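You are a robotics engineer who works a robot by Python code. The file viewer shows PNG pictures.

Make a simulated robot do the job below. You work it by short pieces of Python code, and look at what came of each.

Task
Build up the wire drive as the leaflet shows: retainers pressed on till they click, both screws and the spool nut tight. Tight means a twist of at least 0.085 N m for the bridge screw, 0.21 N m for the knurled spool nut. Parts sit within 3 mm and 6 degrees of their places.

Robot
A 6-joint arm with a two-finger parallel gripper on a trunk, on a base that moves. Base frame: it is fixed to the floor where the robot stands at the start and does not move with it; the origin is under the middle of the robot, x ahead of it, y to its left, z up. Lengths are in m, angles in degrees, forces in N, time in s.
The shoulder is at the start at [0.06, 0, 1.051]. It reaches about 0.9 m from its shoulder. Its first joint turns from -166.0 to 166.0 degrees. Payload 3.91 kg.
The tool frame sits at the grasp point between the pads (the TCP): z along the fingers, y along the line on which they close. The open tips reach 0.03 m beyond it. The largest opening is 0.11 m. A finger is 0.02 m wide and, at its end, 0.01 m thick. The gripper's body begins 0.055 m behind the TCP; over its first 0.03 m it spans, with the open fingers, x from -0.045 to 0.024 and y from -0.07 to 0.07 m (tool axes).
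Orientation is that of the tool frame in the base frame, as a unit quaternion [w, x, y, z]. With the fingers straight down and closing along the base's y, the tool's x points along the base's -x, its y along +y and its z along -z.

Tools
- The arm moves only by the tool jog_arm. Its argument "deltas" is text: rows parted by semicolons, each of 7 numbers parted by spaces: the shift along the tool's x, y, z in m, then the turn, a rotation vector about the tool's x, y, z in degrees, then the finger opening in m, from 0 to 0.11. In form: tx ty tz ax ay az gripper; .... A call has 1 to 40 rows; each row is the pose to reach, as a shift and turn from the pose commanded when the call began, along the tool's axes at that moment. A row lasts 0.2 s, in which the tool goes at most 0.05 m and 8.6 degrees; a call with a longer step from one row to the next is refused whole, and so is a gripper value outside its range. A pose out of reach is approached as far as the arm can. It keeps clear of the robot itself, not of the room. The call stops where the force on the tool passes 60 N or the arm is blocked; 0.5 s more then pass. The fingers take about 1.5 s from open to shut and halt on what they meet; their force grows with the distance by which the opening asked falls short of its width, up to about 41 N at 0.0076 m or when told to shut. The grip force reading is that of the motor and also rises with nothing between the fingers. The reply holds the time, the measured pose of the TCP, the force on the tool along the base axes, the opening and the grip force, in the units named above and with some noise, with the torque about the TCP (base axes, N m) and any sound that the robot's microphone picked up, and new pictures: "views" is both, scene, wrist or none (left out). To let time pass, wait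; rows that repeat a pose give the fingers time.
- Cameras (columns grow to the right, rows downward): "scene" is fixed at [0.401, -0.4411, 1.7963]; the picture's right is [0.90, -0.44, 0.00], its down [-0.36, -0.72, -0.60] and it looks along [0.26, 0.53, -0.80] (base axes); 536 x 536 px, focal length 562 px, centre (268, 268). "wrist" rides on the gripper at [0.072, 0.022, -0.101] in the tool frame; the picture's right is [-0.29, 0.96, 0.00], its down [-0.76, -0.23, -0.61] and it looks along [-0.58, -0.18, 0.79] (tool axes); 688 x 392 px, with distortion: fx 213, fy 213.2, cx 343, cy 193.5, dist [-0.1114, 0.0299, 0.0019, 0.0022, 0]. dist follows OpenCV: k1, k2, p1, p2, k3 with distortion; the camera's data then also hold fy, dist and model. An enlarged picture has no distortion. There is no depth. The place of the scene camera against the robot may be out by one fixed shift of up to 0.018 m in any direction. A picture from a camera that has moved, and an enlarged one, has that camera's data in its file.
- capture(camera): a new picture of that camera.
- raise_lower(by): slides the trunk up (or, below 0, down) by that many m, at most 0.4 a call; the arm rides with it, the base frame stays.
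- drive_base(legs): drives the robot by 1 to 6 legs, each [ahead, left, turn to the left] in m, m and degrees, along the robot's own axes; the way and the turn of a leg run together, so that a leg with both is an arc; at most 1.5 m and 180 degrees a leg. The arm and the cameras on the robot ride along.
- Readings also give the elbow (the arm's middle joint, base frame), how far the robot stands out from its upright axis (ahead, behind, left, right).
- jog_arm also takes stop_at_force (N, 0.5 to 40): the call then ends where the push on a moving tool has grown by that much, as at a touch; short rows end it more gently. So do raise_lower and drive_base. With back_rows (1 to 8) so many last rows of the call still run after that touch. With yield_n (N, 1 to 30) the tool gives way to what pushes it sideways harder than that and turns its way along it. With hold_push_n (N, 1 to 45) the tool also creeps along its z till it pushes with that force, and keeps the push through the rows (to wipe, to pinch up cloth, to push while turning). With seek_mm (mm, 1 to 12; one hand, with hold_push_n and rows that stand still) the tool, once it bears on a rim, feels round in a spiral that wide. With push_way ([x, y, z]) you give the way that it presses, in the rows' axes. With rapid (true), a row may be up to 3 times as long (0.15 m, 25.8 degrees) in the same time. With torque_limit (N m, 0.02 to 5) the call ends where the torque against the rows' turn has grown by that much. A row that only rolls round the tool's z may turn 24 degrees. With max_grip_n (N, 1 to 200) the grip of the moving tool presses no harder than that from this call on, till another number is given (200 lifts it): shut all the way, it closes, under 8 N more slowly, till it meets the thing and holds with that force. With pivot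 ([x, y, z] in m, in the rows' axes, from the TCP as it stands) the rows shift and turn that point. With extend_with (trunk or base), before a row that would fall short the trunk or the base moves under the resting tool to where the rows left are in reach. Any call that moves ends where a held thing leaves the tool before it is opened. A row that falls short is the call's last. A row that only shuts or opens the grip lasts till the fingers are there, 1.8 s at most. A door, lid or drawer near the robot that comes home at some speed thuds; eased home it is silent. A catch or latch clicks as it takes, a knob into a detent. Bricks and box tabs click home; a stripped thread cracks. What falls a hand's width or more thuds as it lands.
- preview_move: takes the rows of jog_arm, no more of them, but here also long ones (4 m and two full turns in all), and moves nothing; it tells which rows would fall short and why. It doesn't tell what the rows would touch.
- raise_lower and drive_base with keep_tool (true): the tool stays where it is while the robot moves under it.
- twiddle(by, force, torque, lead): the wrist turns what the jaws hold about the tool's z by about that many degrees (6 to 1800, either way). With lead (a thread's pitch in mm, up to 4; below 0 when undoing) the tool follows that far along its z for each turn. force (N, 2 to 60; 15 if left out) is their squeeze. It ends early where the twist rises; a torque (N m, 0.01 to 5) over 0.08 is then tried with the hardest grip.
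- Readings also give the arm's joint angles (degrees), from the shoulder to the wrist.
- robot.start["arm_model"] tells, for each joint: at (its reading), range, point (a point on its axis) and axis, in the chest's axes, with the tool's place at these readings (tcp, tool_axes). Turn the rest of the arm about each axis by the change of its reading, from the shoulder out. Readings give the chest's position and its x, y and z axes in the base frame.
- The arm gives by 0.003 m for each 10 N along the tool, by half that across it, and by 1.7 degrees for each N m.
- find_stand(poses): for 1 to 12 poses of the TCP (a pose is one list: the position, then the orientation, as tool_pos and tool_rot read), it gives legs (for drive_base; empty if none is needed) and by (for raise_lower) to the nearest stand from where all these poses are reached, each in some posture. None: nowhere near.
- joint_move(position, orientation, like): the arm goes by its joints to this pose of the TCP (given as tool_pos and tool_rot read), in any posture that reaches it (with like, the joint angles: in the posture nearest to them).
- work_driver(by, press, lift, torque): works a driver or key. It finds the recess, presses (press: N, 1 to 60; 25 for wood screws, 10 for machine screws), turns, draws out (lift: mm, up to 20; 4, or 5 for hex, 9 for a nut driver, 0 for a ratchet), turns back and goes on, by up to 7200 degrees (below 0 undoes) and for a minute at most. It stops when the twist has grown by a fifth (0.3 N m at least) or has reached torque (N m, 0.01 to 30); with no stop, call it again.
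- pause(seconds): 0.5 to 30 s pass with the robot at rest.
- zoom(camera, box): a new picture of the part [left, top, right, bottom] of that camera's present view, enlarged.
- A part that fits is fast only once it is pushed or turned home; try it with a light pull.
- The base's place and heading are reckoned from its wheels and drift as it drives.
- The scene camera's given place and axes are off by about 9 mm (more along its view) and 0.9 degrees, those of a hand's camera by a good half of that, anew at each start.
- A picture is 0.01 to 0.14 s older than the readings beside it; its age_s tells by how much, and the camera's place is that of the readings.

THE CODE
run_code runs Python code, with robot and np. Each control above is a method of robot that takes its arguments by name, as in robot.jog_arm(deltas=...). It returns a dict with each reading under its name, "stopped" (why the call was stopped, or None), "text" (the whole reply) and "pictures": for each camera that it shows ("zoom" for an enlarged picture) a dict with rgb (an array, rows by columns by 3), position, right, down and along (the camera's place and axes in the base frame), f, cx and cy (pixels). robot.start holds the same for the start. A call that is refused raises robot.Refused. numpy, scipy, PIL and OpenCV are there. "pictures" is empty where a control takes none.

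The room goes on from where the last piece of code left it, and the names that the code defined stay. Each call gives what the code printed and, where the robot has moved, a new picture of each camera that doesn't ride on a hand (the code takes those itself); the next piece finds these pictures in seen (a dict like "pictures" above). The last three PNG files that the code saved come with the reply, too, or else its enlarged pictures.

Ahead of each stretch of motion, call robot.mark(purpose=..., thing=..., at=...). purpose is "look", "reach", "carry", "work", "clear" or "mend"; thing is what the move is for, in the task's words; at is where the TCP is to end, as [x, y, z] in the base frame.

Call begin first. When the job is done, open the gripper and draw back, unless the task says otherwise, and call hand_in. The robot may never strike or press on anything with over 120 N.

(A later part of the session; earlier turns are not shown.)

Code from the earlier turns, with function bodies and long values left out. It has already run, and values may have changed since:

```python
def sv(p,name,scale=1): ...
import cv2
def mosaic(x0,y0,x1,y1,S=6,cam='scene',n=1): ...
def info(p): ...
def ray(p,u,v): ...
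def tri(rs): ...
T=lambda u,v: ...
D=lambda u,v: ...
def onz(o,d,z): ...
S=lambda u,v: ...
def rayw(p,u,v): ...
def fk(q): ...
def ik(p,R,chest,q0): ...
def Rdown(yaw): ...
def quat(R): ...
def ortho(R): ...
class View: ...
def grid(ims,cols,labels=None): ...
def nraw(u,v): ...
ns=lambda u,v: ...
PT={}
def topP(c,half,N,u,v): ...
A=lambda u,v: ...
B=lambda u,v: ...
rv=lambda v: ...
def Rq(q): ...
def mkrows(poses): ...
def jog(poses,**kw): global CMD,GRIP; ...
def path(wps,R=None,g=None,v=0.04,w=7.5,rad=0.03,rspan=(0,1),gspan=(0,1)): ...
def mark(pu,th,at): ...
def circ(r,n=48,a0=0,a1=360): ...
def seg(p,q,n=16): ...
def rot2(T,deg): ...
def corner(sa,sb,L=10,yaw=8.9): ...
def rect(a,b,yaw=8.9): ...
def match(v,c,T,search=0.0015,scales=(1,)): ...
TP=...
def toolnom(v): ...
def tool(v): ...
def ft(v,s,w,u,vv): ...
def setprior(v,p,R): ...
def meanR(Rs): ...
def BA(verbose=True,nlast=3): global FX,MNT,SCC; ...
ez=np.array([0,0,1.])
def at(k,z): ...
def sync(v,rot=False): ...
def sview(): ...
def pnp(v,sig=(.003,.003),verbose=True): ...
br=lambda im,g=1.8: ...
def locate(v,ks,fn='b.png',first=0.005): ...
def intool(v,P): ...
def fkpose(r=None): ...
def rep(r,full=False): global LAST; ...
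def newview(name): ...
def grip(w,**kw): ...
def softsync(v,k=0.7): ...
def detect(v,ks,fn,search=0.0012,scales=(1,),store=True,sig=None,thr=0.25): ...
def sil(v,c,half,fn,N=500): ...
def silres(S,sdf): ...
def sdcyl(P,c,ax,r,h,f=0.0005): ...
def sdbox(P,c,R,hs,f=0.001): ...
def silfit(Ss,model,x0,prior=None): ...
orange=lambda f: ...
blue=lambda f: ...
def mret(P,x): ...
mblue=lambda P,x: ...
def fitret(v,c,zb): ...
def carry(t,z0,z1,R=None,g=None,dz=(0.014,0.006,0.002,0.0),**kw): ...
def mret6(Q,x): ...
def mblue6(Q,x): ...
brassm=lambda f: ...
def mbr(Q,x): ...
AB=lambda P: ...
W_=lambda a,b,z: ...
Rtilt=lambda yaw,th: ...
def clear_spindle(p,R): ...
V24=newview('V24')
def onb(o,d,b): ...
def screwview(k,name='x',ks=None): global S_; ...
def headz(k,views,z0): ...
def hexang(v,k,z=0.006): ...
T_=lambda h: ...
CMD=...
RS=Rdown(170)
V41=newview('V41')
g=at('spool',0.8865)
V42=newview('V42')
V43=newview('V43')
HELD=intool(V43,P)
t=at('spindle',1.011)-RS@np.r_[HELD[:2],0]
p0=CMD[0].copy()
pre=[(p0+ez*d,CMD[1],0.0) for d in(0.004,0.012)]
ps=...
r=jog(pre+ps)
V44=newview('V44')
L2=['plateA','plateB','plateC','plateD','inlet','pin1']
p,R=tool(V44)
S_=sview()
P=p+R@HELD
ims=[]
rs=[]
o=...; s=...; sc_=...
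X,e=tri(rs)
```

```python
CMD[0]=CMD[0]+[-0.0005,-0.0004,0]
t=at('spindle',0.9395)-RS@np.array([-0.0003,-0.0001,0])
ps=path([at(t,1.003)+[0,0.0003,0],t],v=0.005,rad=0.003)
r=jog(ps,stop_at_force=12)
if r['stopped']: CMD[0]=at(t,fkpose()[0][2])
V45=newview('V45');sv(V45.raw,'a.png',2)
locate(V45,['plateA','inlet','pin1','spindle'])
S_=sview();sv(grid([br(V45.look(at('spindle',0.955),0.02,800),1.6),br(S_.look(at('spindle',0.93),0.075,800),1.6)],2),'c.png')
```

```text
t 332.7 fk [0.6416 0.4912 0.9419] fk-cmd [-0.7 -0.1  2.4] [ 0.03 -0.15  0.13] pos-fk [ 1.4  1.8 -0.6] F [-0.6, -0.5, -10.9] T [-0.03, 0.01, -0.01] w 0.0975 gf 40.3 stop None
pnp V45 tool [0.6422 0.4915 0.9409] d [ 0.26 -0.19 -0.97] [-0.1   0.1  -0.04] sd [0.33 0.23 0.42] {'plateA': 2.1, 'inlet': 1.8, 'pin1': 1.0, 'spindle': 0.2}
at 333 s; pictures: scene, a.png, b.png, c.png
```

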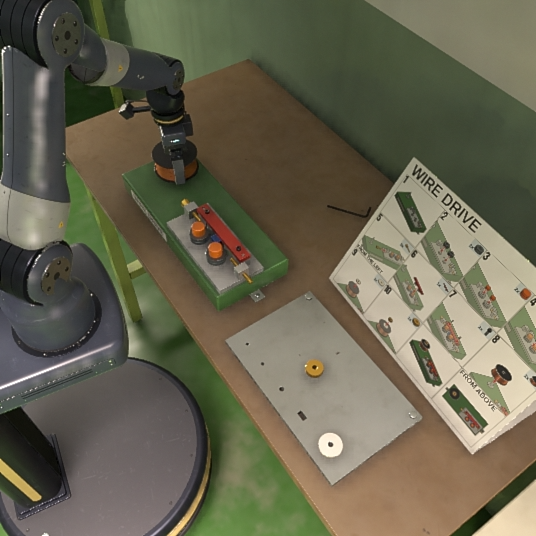

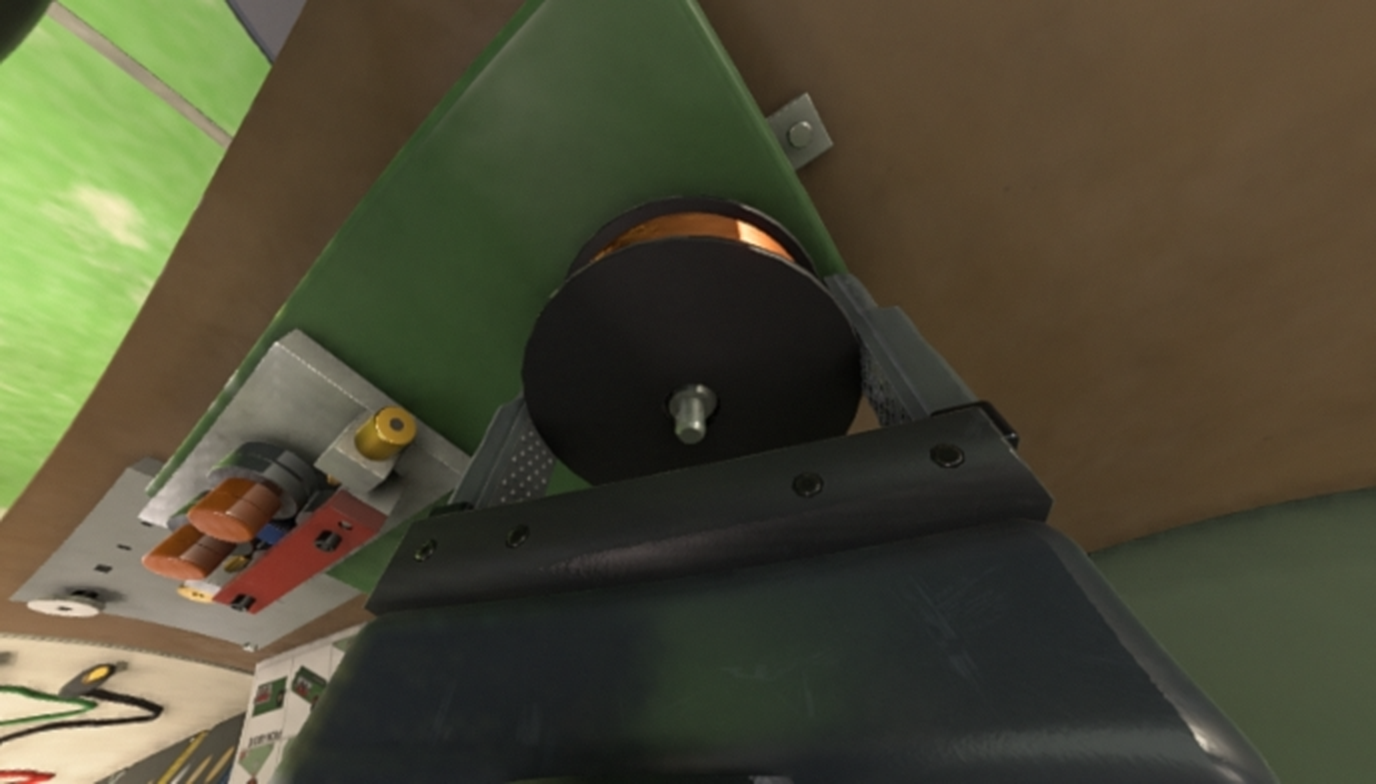

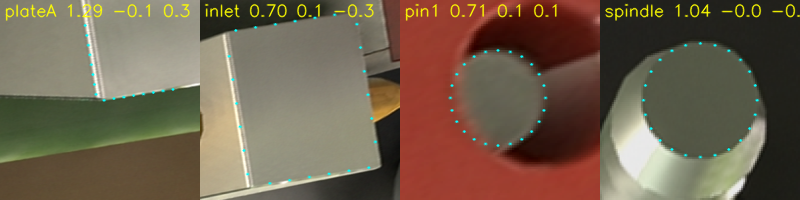

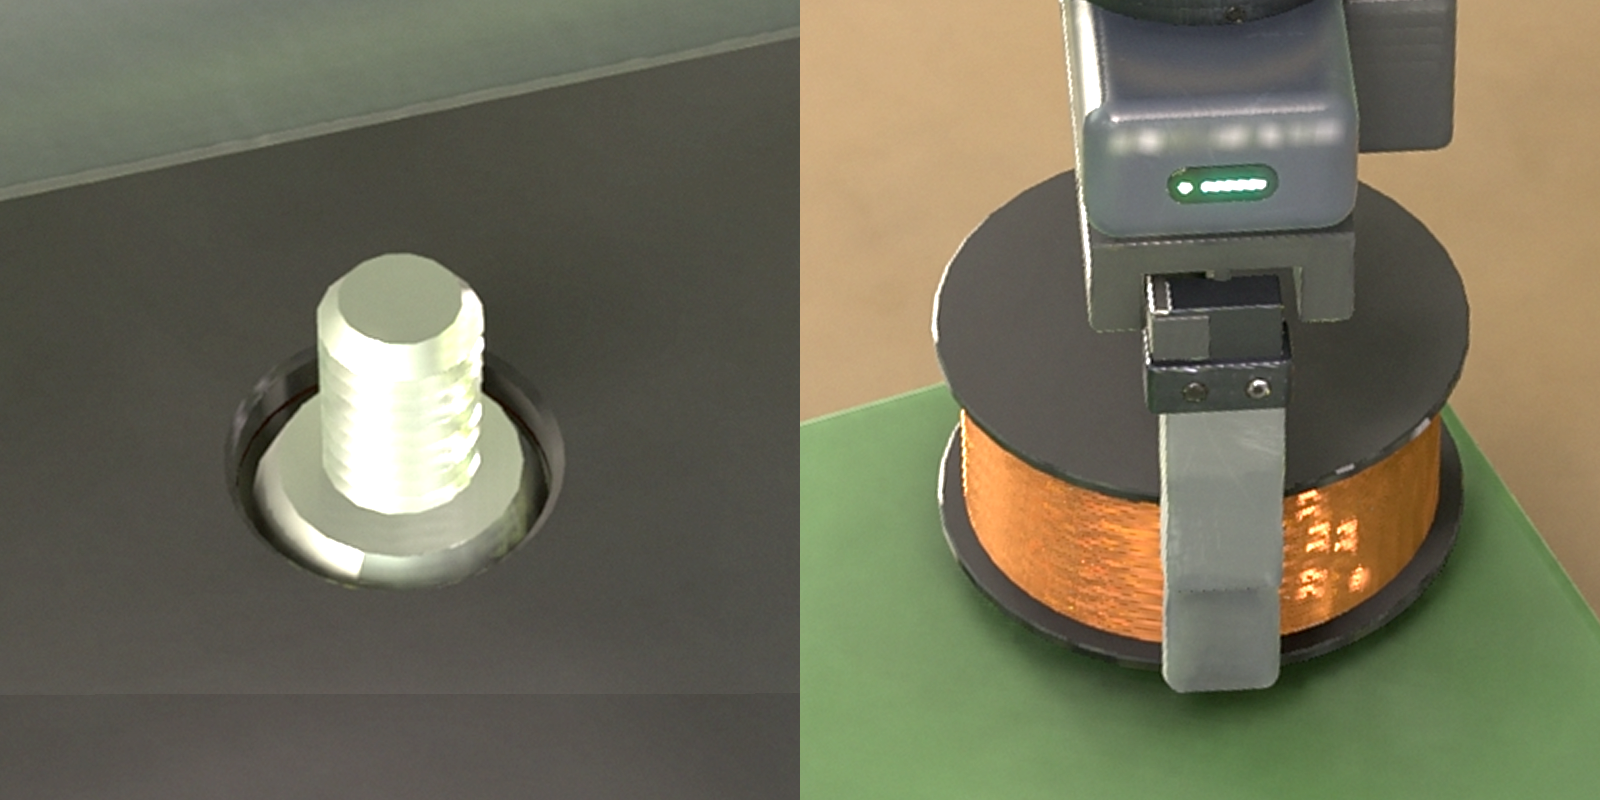

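```python
c=CMD[0]-0.0022*ez
r=jog([(CMD[0]-0.0012*ez,RS,0.0),(c,RS,0.0)])
assert r['contact_force'][2]>-8.5
mark('clear','spool',c);r=grip(0.11)
print(PT['washer'])
RW=Rdown(150)
g=at('washer',PT['washer'][2]+0.03-0.005);mark('reach','washer',g)
p0=CMD[0].copy();pre=[(p0+ez*d,CMD[1],0.11) for d in(0.008,0.024,0.046)]
CMD[0]=p0+ez*0.046;ps=carry(g,1.06,1.0,RW,0.054,dz=(0.022,0.008,0.002,0.0),gspan=(.15,1),rad=0.04,v=0.045);CMD[0]=p0
r=jog(pre+ps)
V46=newview('V46');sv(V46.raw,'a.png',2)
LW=['nut','trayA','trayB','trayC','trayD']
locate(V46,LW+['washer']);e=intool(V46,PT['washer']);print(e*1000)
S_=sview();sv(br(S_.look(at('spindle',0.93),0.075,800),1.4),'c.png')
```

```text
t 333.3 fk [0.6416 0.4912 0.9408] fk-cmd [-0.7 -0.1  3.5] [-0.1   0.01  0.03] pos-fk [1.5 1.8 0.2] F [-1.6, -1.8, -3.7] T [0.07, 0.06, -0.03] w 0.0975 gf 40.3 stop None
t 334.3 fk [0.6419 0.4915 0.9413] fk-cmd [-0.4  0.1  4. ] [-0.1   0.01  0.03] pos-fk [1.5 1.9 0.3] F [-0.1, 0.1, 0.5] T [0.03, 0.0, 0.0] w 0.1102 gf 0.0 stop None
    mean force: [-0.43, 0.01, -3.31]
[ 0.652  -0.1996  0.8743]
t 340.7 fk [ 0.6531 -0.1987  0.8984] fk-cmd [ 1.2  1.  -0.9] [ 0.13 -0.15  0.08] pos-fk [ 0.2 -0.7 -0.4] F [0.3, 0.3, -0.5] T [0.05, 0.01, -0.01] w 0.0535 gf 0.0 stop None
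pnp V46 tool [ 0.6523 -0.1988  0.8978] d [-0.64  0.19 -0.5 ] [ 0.18 -0.07  0.11] sd [0.12 0.16 0.15] {'nut': 0.1, 'trayB': 0.9, 'washer': 1.0}
[-0.129  -1.0113 23.4926]
at 341 s; pictures: scene, a.png, b.png, c.png
```

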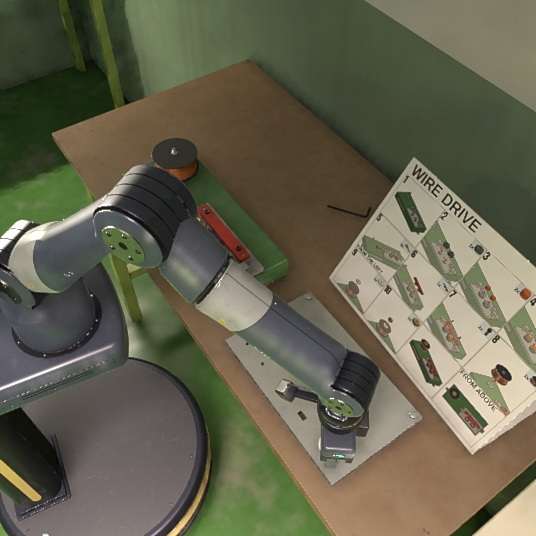

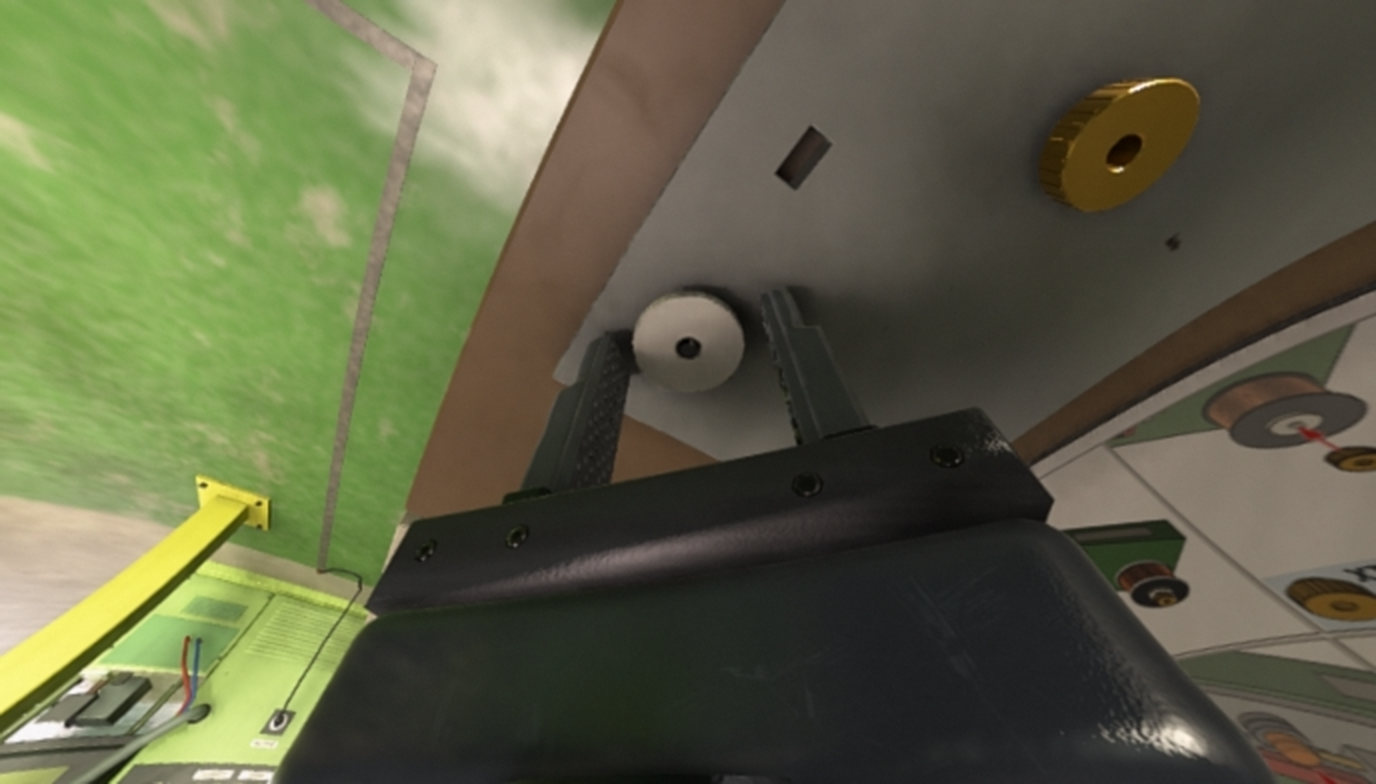

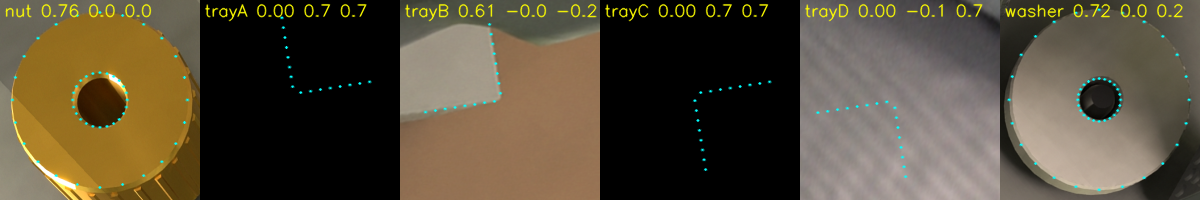

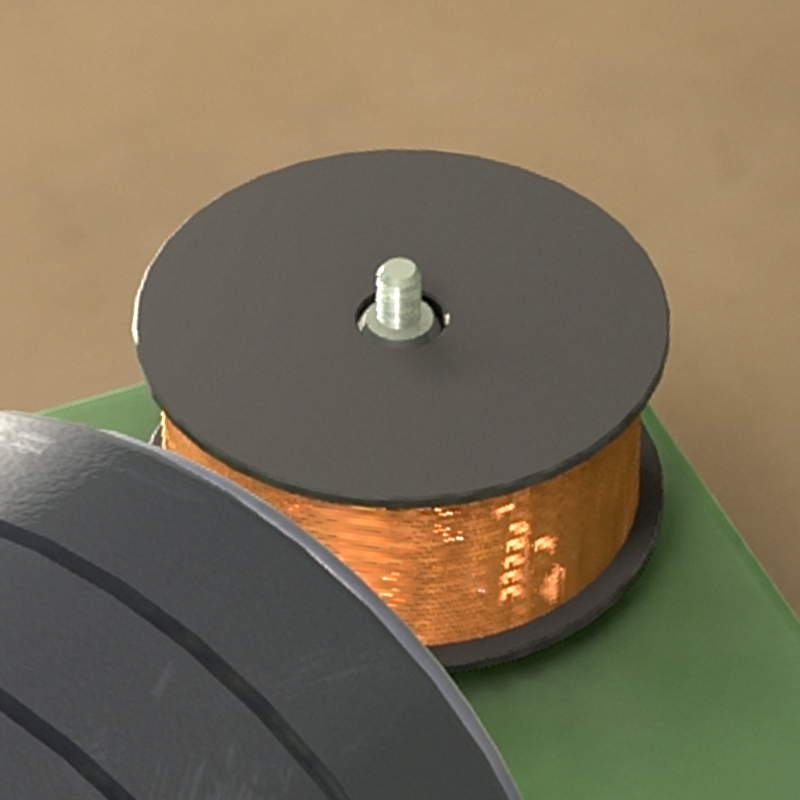

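```python
V46.look(PT['nut']-0.008*ez,0.025,50)
c=CMD[0]+ez*0.0012-RW[:,1]*0.0005
r=jog([(c,RW,0.049),(c,RW,0.0)],max_grip_n=22)
assert 0.037<r['grip_width']<0.041
V47=newview('V47');locate(V47,['nut','trayB'])
P,sc_,s,o=match(V47,PT['washer'],TP['washer'],0.002);HELD=intool(V47,P);print(sc_,HELD*1000,(P-PT['washer'])*1000)
t=at('spindle',0.971)-RW@HELD
mark('carry','washer',t-0.016*ez)
p0=CMD[0].copy();pre=[(p0+ez*d,CMD[1],0.0) for d in(0.004,0.012)]
CMD[0]=p0+ez*0.012;ps=carry(t,1.0,1.055,RW,0.0,rad=0.04,v=0.045);CMD[0]=p0
r=jog(pre+ps)
V48=newview('V48');sv(V48.raw,'a.png',2)
L2=['plateA','plateC','inlet','pin1']
locate(V48,L2)
p,R=tool(V48);S_=sview();P=p+R@HELD
rs=[]
for v in(V48,S_):
    Q,sc_,s,o=match(v,P,TP['washer'],0.003);print(sc_,(Q-PT['spindle'])*1000);rs.append(v.ray(v.n(Q)))
X,e=tri(rs);print((X-PT['spindle'])*1000,e,intool(V48,X)*1000)
sv(grid([br(v.look(P-0.008*ez,0.035,800),1.2) for v in(V48,S_)],2),'c.png')
```

```text
t 342.4 fk [ 0.6526 -0.1975  0.8993] fk-cmd [ 0.9  2.6 -1.2] [-0.06 -0.08  0.07] pos-fk [-0.7 -1.3 -0.2] F [-0.8, -1.0, 0.6] T [-0.02, -0.01, 0.0] w 0.0386 gf 19.0 stop None
pnp V47 tool [ 0.652  -0.1981  0.8996] d [-0.39 -0.21  0.34] [-0.02  0.    0.03] sd [0.15 0.28 0.15] {'nut': 0.0, 'trayB': 0.0}
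0.6332192179892165 [-0.6614 -0.2763 25.2612] [0.4956 0.9074 0.    ]
t 348.2 fk [0.6429 0.4922 0.995 ] fk-cmd [ 0.8  0.5 -1.3] [-0.04 -0.07  0.02] pos-fk [ 1.9  0.1 -0.1] F [-0.1, 0.0, 0.1] T [-0.01, -0.02, 0.04] w 0.0386 gf 18.1 stop None
pnp V48 tool [0.6434 0.4917 0.9943] d [-0.03 -0.36 -0.66] [-0.05  0.08  0.06] sd [0.51 0.64 0.69] {'plateA': 0.8, 'inlet': 2.2, 'pin1': 0.6}
0.6598522392410651 [ 1.5213 -0.3023  6.6906]
0.22605041510827636 [1.1253 0.7696 6.6906]
[1.0665 0.0261 7.4002] [np.float64(0.1), np.float64(0.1)] [-0.4056 -0.2858 24.5513]
at 348 s; pictures: scene, a.png, b.png, c.png
```

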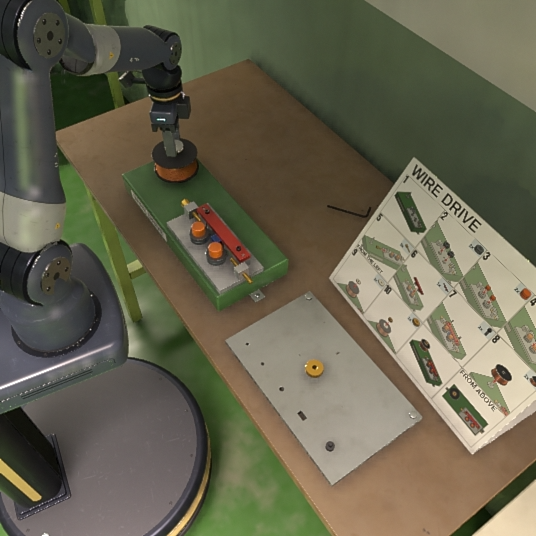

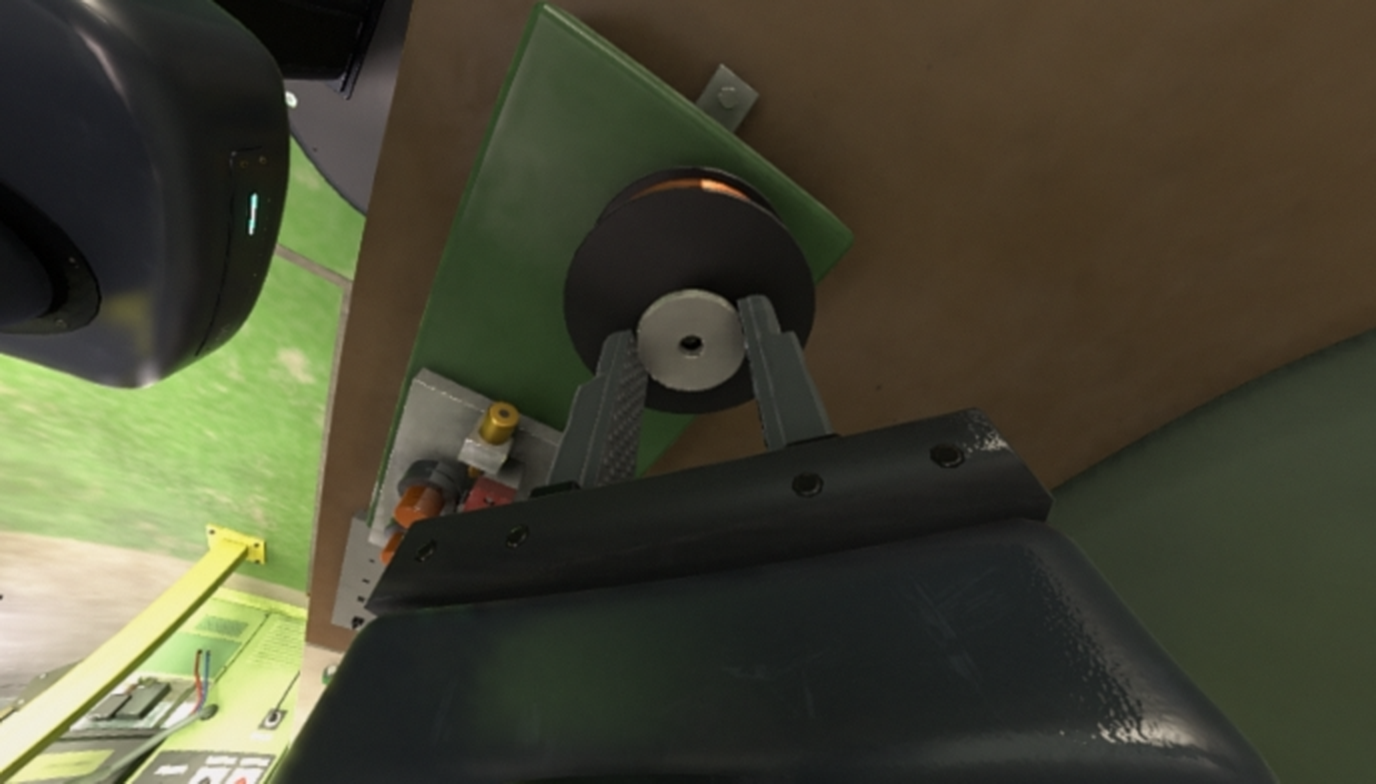

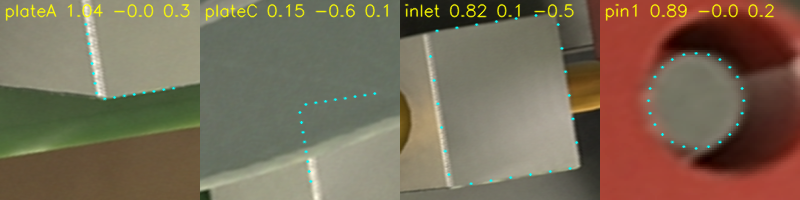

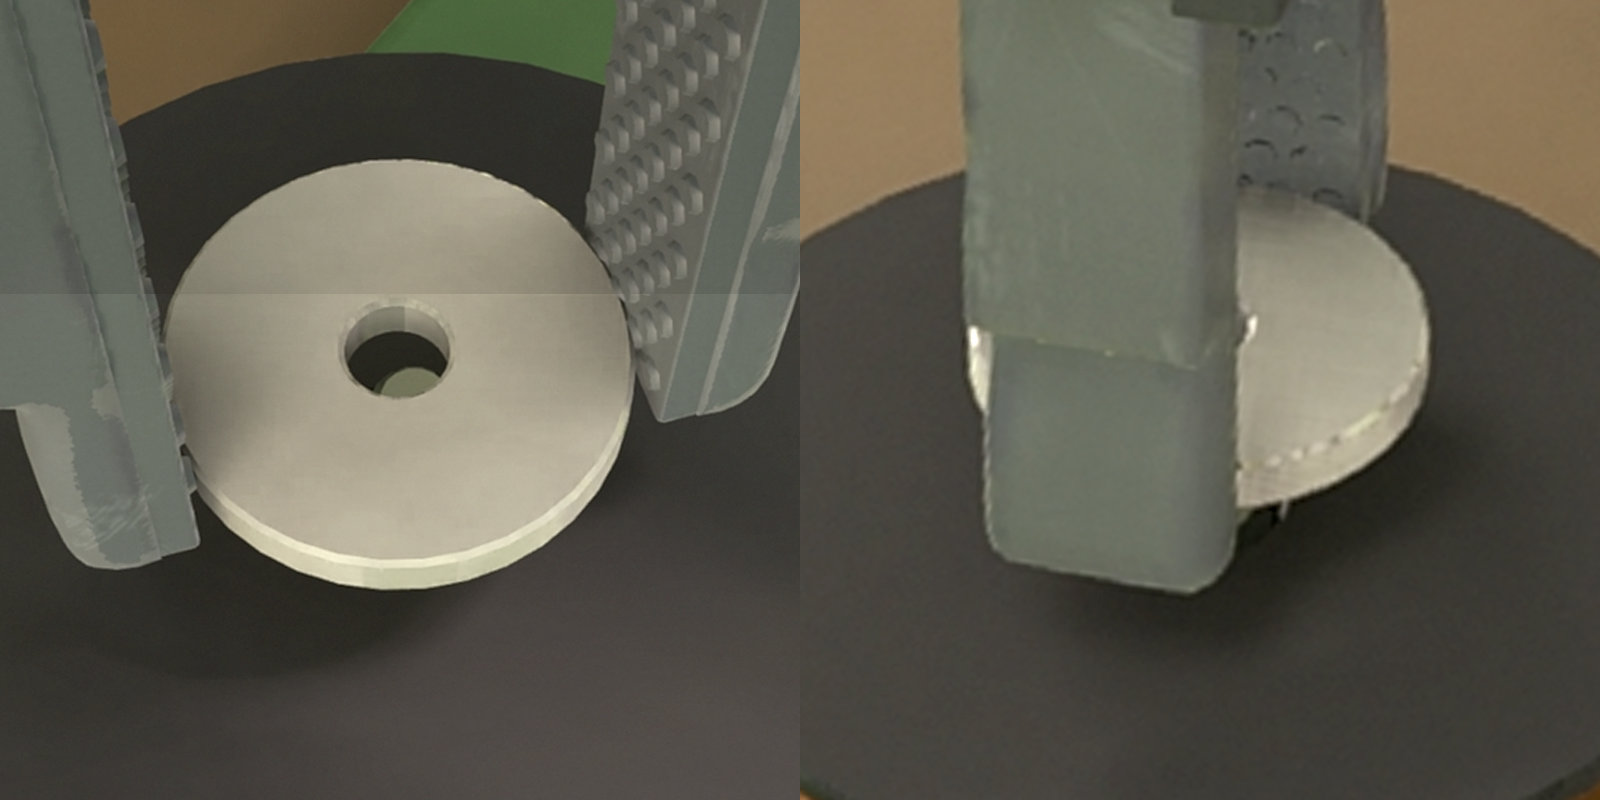

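```python
V48.obs['spindle']=(V48.click(413,396),0.0005);V48.obs.pop('inlet');pnp(V48,sig=(.001,.0015))
p,R=tool(V48);HT=np.array([-0.0007,-0.0003,0.025]);print((p+R@HT-PT['spindle'])*1000)
CMD[0]=CMD[0]+[0.0005,0.0005,-0.0004]
dev=p-CMD[0];dev[2]=0;print(dev*1000)
T_=lambda z:at('spindle',z)-RW@HT
ps=[(T_(z)-dev*k,RW,0.0) for z,k in[(0.9693,.8),(0.9665,.7),(0.9635,.55),(0.9605,.45),(0.9577,.4),(0.9555,.3)]]
C0=ps[-1][0].copy()
r=jog(ps,stop_at_force=6)
if r['stopped']: CMD[0]=at(C0,fkpose()[0][2])
V49=newview('V49');sv(V49.raw,'a.png',2);locate(V49,['plateA','spindle'])
S_=sview();sv(grid([br(v.look(at('spindle',0.955),0.035,800),1.2) for v in(V49,S_)],2),'c.png')
```

```text
pnp V48 tool [0.643  0.4925 0.9948] d [-0.45  0.43 -0.2 ] [-0.09 -0.01  0.11] sd [0.17 0.16 0.35] {'plateA': 2.1, 'pin1': 0.3, 'spindle': 0.6}
[0.9361 0.6407 7.4097]
[0.3753 0.244  0.    ]
t 349.7 fk [0.641  0.4917 0.9812] fk-cmd [-1.  -0.   0.7] [-0.04 -0.07  0.13] pos-fk [ 0.5  1.3 -0.5] F [-0.9, -2.2, 2.6] T [0.02, 0.02, 0.01] w 0.0386 gf 18.7 stop None
pnp V49 tool [0.6412 0.4914 0.9815] d [-0.1  -0.35  0.27] [-0.07  0.01  0.08] sd [0.34 0.3  0.67] {'plateA': 0.2, 'spindle': 0.1}
at 350 s; pictures: scene, a.png, b.png, c.png
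```

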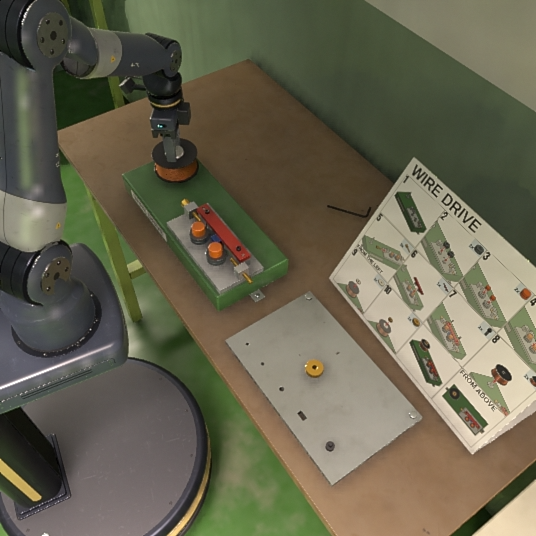

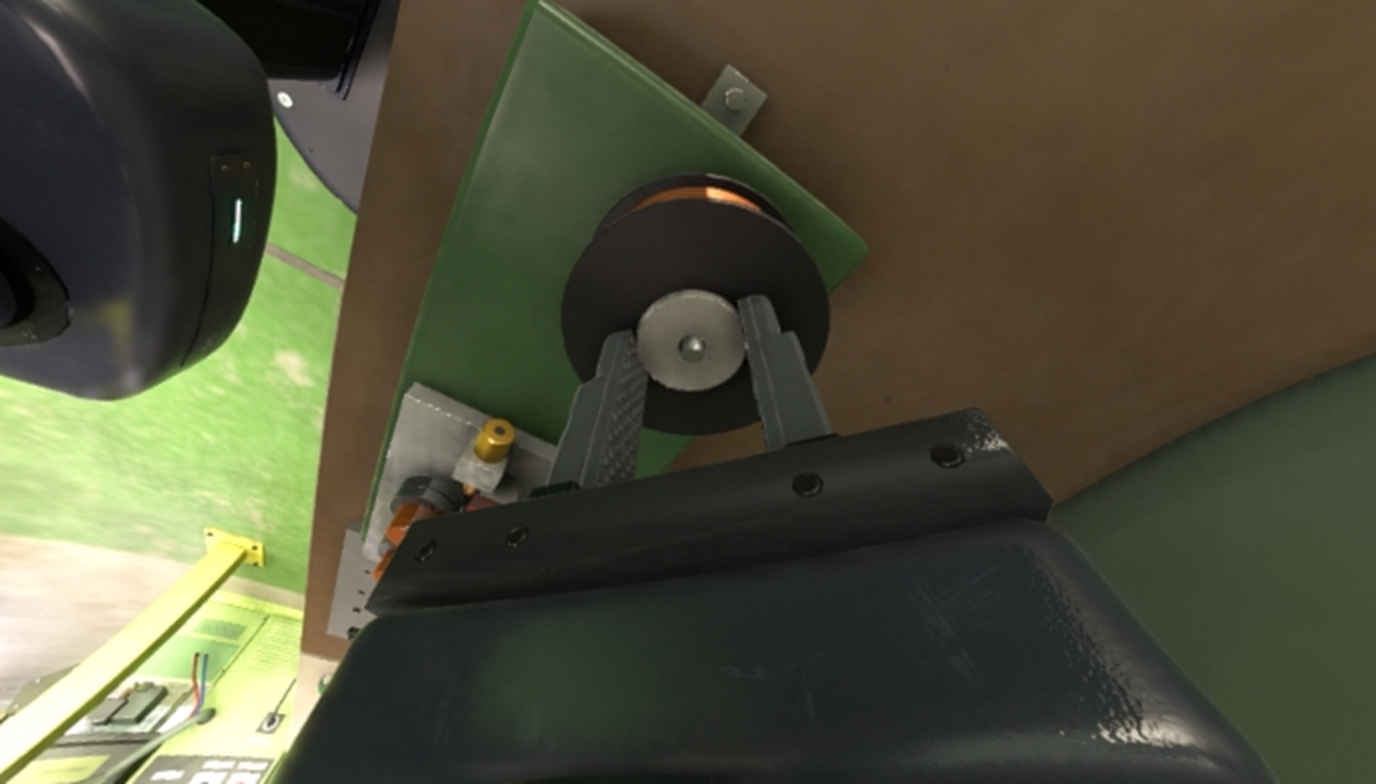

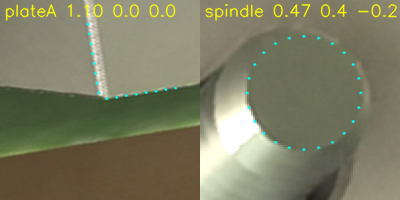

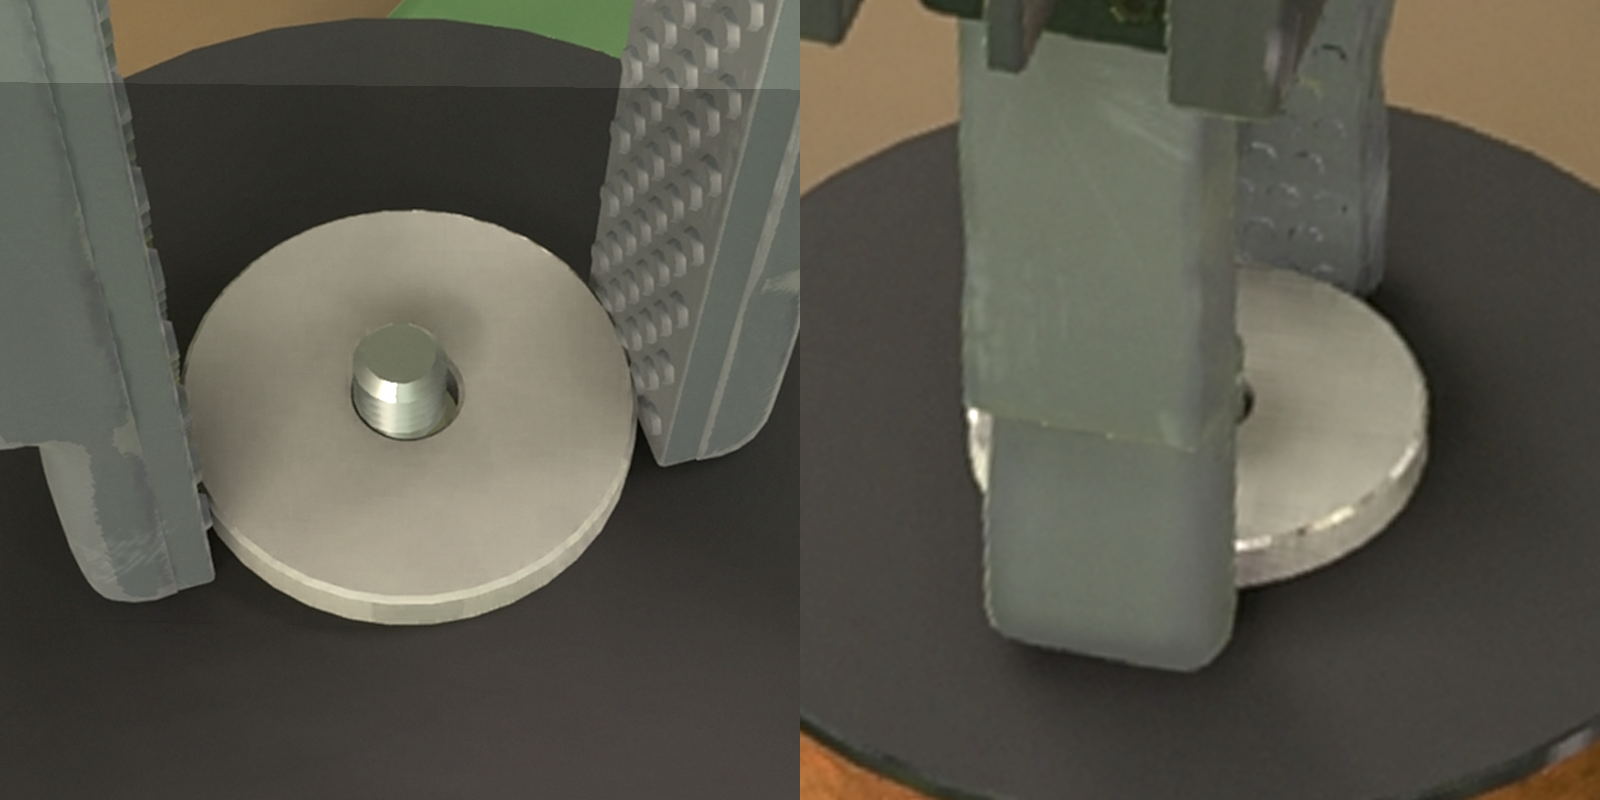

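```python
mark('clear','washer',CMD[0]);r=grip(0.048)
RN=Rdown(175)
g=at('nut',PT['nut'][2]+0.0195);mark('reach','knurled spool nut',g)
r=jog(carry(g,1.06,1.0,RN,0.048,dz=(0.022,0.008,0.002,0.0),rad=0.04,v=0.045))
V50=newview('V50');sv(V50.raw,'a.png',2)
LW=['trayA','trayB','plateB']
locate(V50,LW+['nut']);e=intool(V50,PT['nut']);print(e*1000)
S_=sview();sv(grid([br(S_.look(at('spindle',0.955),0.035,700),1.2),br(V46.look(PT['nut']-0.008*ez,0.025,700),1.5),br(V24.look(PT['nut']-0.008*ez,0.025,700),1.5),br(V50.look(PT['nut']-0.008*ez,0.025,700),1.5)],2),'c.png')
```

```text
t 350.3 fk [0.6422 0.4907 0.9817] fk-cmd [ 0.2 -1.   1.2] [-0.04 -0.07  0.12] pos-fk [ 1.9  1.3 -0.7] F [-1.7, -0.6, 1.4] T [0.02, 0.02, 0.01] w 0.0471 gf 0.0 stop None
    mean force: [-1.14, -1.31, 2.24]
t 355.4 fk [ 0.6947 -0.0645  0.8997] fk-cmd [-0.   2.   2.7] [-0.04 -0.1  -0.23] pos-fk [ 1.1 -1.4 -0.9] F [0.5, 0.0, -0.1] T [0.0, 0.02, -0.01] w 0.0475 gf 0.1 stop None
pnp V50 tool [ 0.6947 -0.0644  0.8994] d [-0.2   0.39 -0.12] [-0.04  0.01  0.06] sd [0.35 0.15 0.55] {'trayB': 0.1, 'nut': 0.1}
[-0.1743 -2.0604 21.9466]
at 355 s; pictures: scene, a.png, b.png, c.png
```

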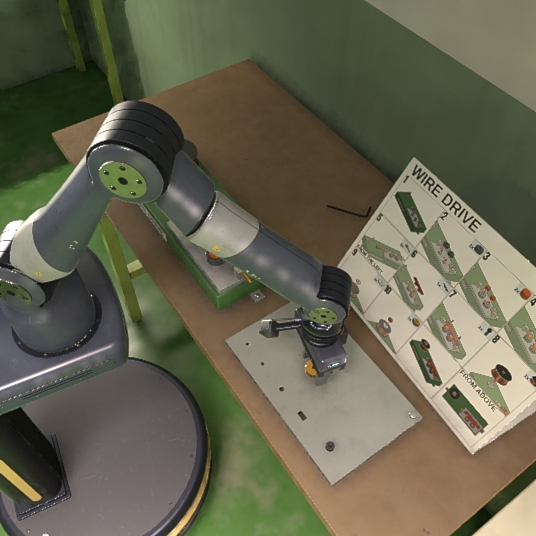

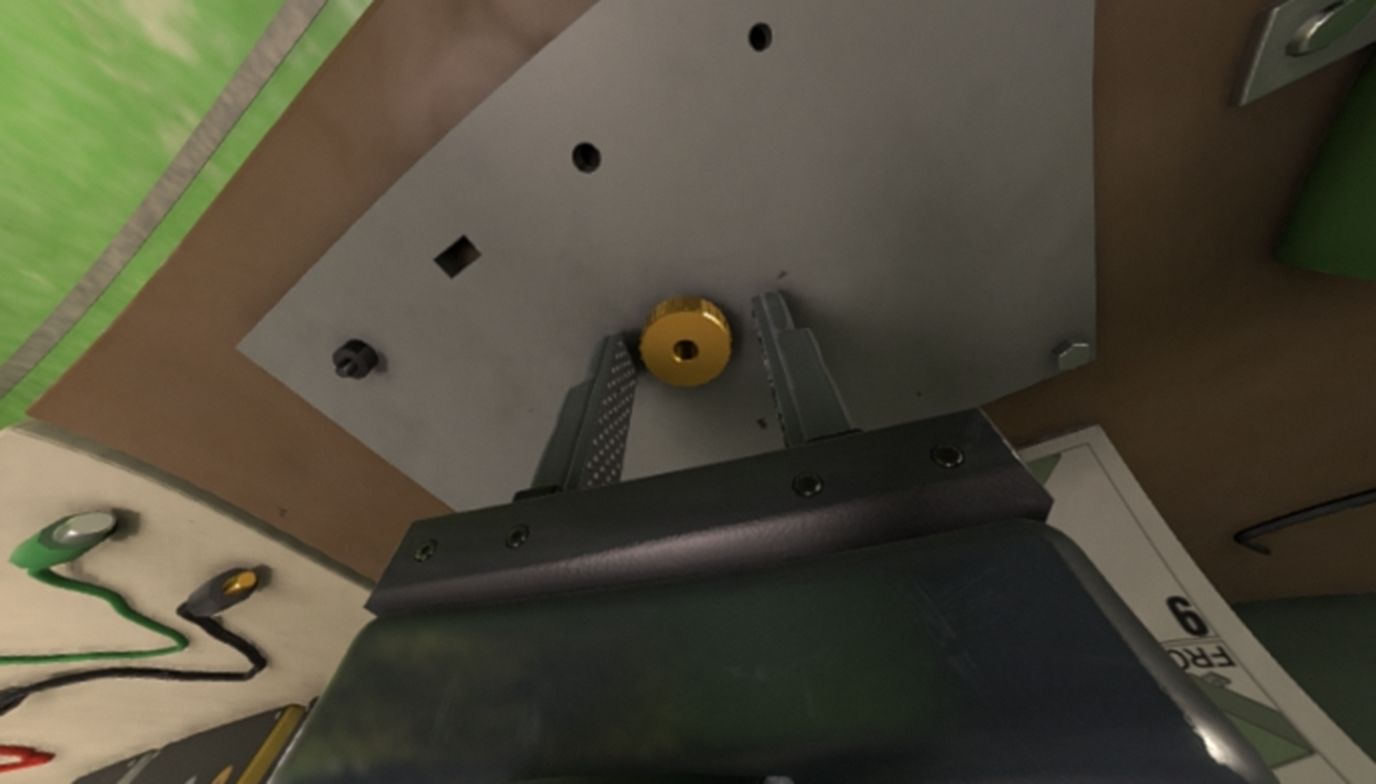

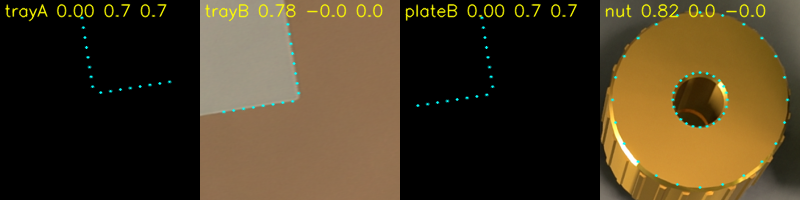

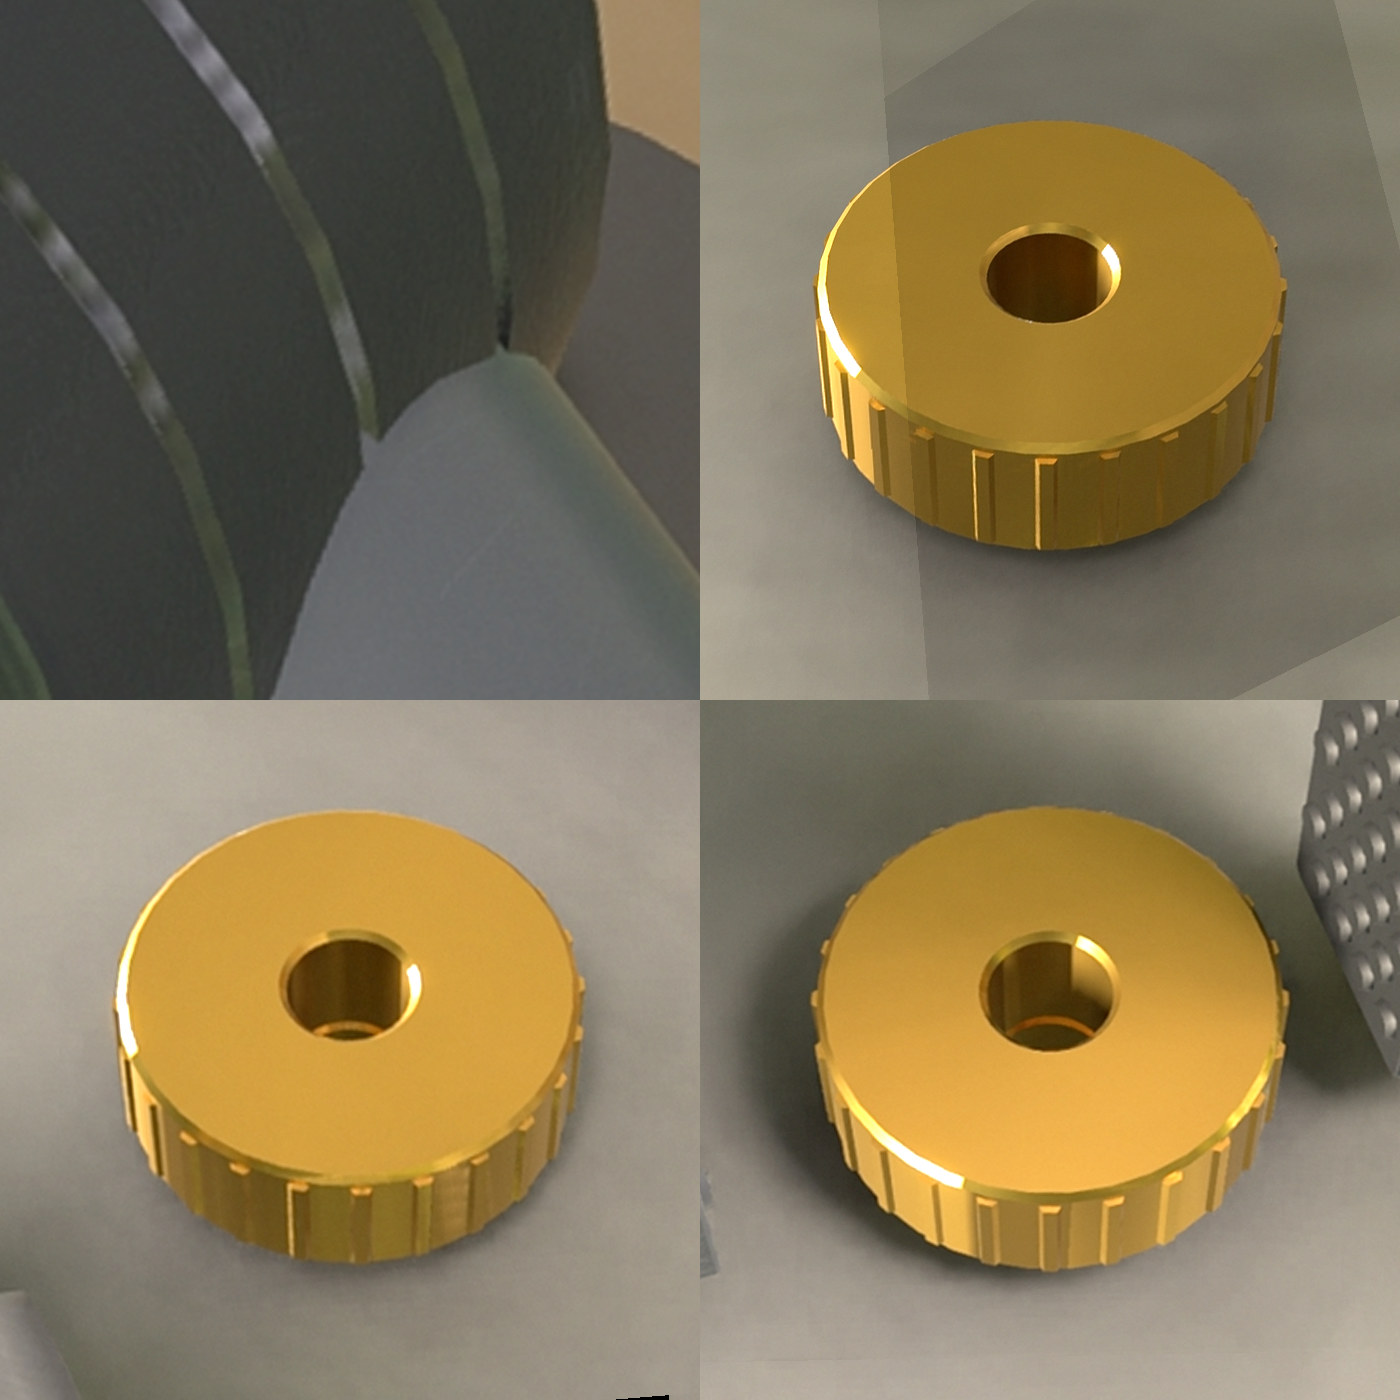

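```python
CMD[0]=CMD[0]+[0,0.0006,0.0005]
c=g-0.4*(tool(V50)[0]-CMD[0])
r=jog([(c,RN,0.043),(c,RN,0.0)],max_grip_n=25)
assert 0.029<r['grip_width']<0.034
V51=newview('V51');locate(V51,['trayB','trayC'])
P,sc_,s,o=match(V51,PT['nut'],TP['nut'],0.003);HELD=intool(V51,P);print(sc_,HELD*1000,(P-PT['nut'])*1000)
RN=Rdown(225);HN=PT['nut'][2]-PT['trayA'][2];print(HN)
t=at('spindle',PT['spindle'][2]+HN+0.0035)-RN@HELD
mark('carry','knurled spool nut',t-0.0045*ez)
r=jog(carry(t,1.02,1.06,RN,0.0,rad=0.04,v=0.045))
V52=newview('V52');sv(V52.raw,'a.png',2)
L2=['plateA','plateC','pin1','pin2','plateB']
locate(V52,L2)
p,R=tool(V52);S_=sview();P=p+R@HELD
for v in(V52,S_):
    Q,sc_,s,o=match(v,P,TP['nut'],0.003);print('nut',sc_,(Q-PT['spindle'])*1000)
    Q,sc_,s,o=match(v,at('spindle',0.9503),TP['spool'][48:],0.003,np.arange(.98,1.025,.005));print('spool',sc_,s,(Q-PT['spindle'])*1000)
for v in(V48,V49):
    Q,sc_,s,o=match(v,at('spindle',0.9503),TP['spool'][48:],0.003,np.arange(.98,1.025,.005));print('spool',sc_,s,(Q-PT['spindle'])*1000)
print((p-CMD[0])*1000)
sv(grid([br(v.look(P-0.014*ez,0.035,800),1.2) for v in(V52,S_)],2),'c.png')
```

```text
t 356.5 fk [ 0.6947 -0.067   0.8976] fk-cmd [0.  0.1 1.4] [-0.11 -0.05 -0.17] pos-fk [ 0.5 -0.1 -0.6] F [0.7, 0.0, 2.1] T [-0.02, 0.0, 0.01] w 0.0312 gf 22.8 stop None
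pnp V51 tool [ 0.6942 -0.0663  0.8975] d [-0.57  0.78 -0.06] [-0.02  0.01  0.04] sd [0.33 0.66 0.1 ] {'trayB': 0.0, 'trayC': 0.0}
0.8271572585584723 [-0.3972 -0.208  20.0029] [-0.0975 -0.1293  0.    ]
0.016079515641885256
t 361.6 fk [0.6408 0.4901 1.0025] fk-cmd [-1.3 -1.   0.5] [-0.17 -0.05  0.07] pos-fk [0.9 0.7 0. ] F [0.3, 0.0, -1.4] T [-0.01, 0.01, 0.01] w 0.0312 gf 22.4 stop None
pnp V52 tool [0.641  0.4901 1.0023] d [-0.33 -0.2  -0.06] [-0.    0.01  0.01] sd [0.5  0.41 0.5 ] {'plateC': 0.1, 'pin1': 0.1}
nut 0.7415583049109908 [-1.0596 -0.9492 19.9075]
spool 0.5552656270816192 1.005 [ -0.0532  -0.1074 -12.0803]
nut 0.5425323749634763 [-1.2337 -0.3503 19.9075]
spool 0.4525183158894002 1.005 [ -0.2349  -2.4072 -12.0803]
spool 0.2299058207928225 1.0 [ -0.0663   0.2539 -12.0803]
spool 0.23120501636158913 1.0 [  0.383    0.2794 -12.0803]
[-1.0703 -0.9084  0.3282]
at 362 s; pictures: scene, a.png, b.png, c.png
```

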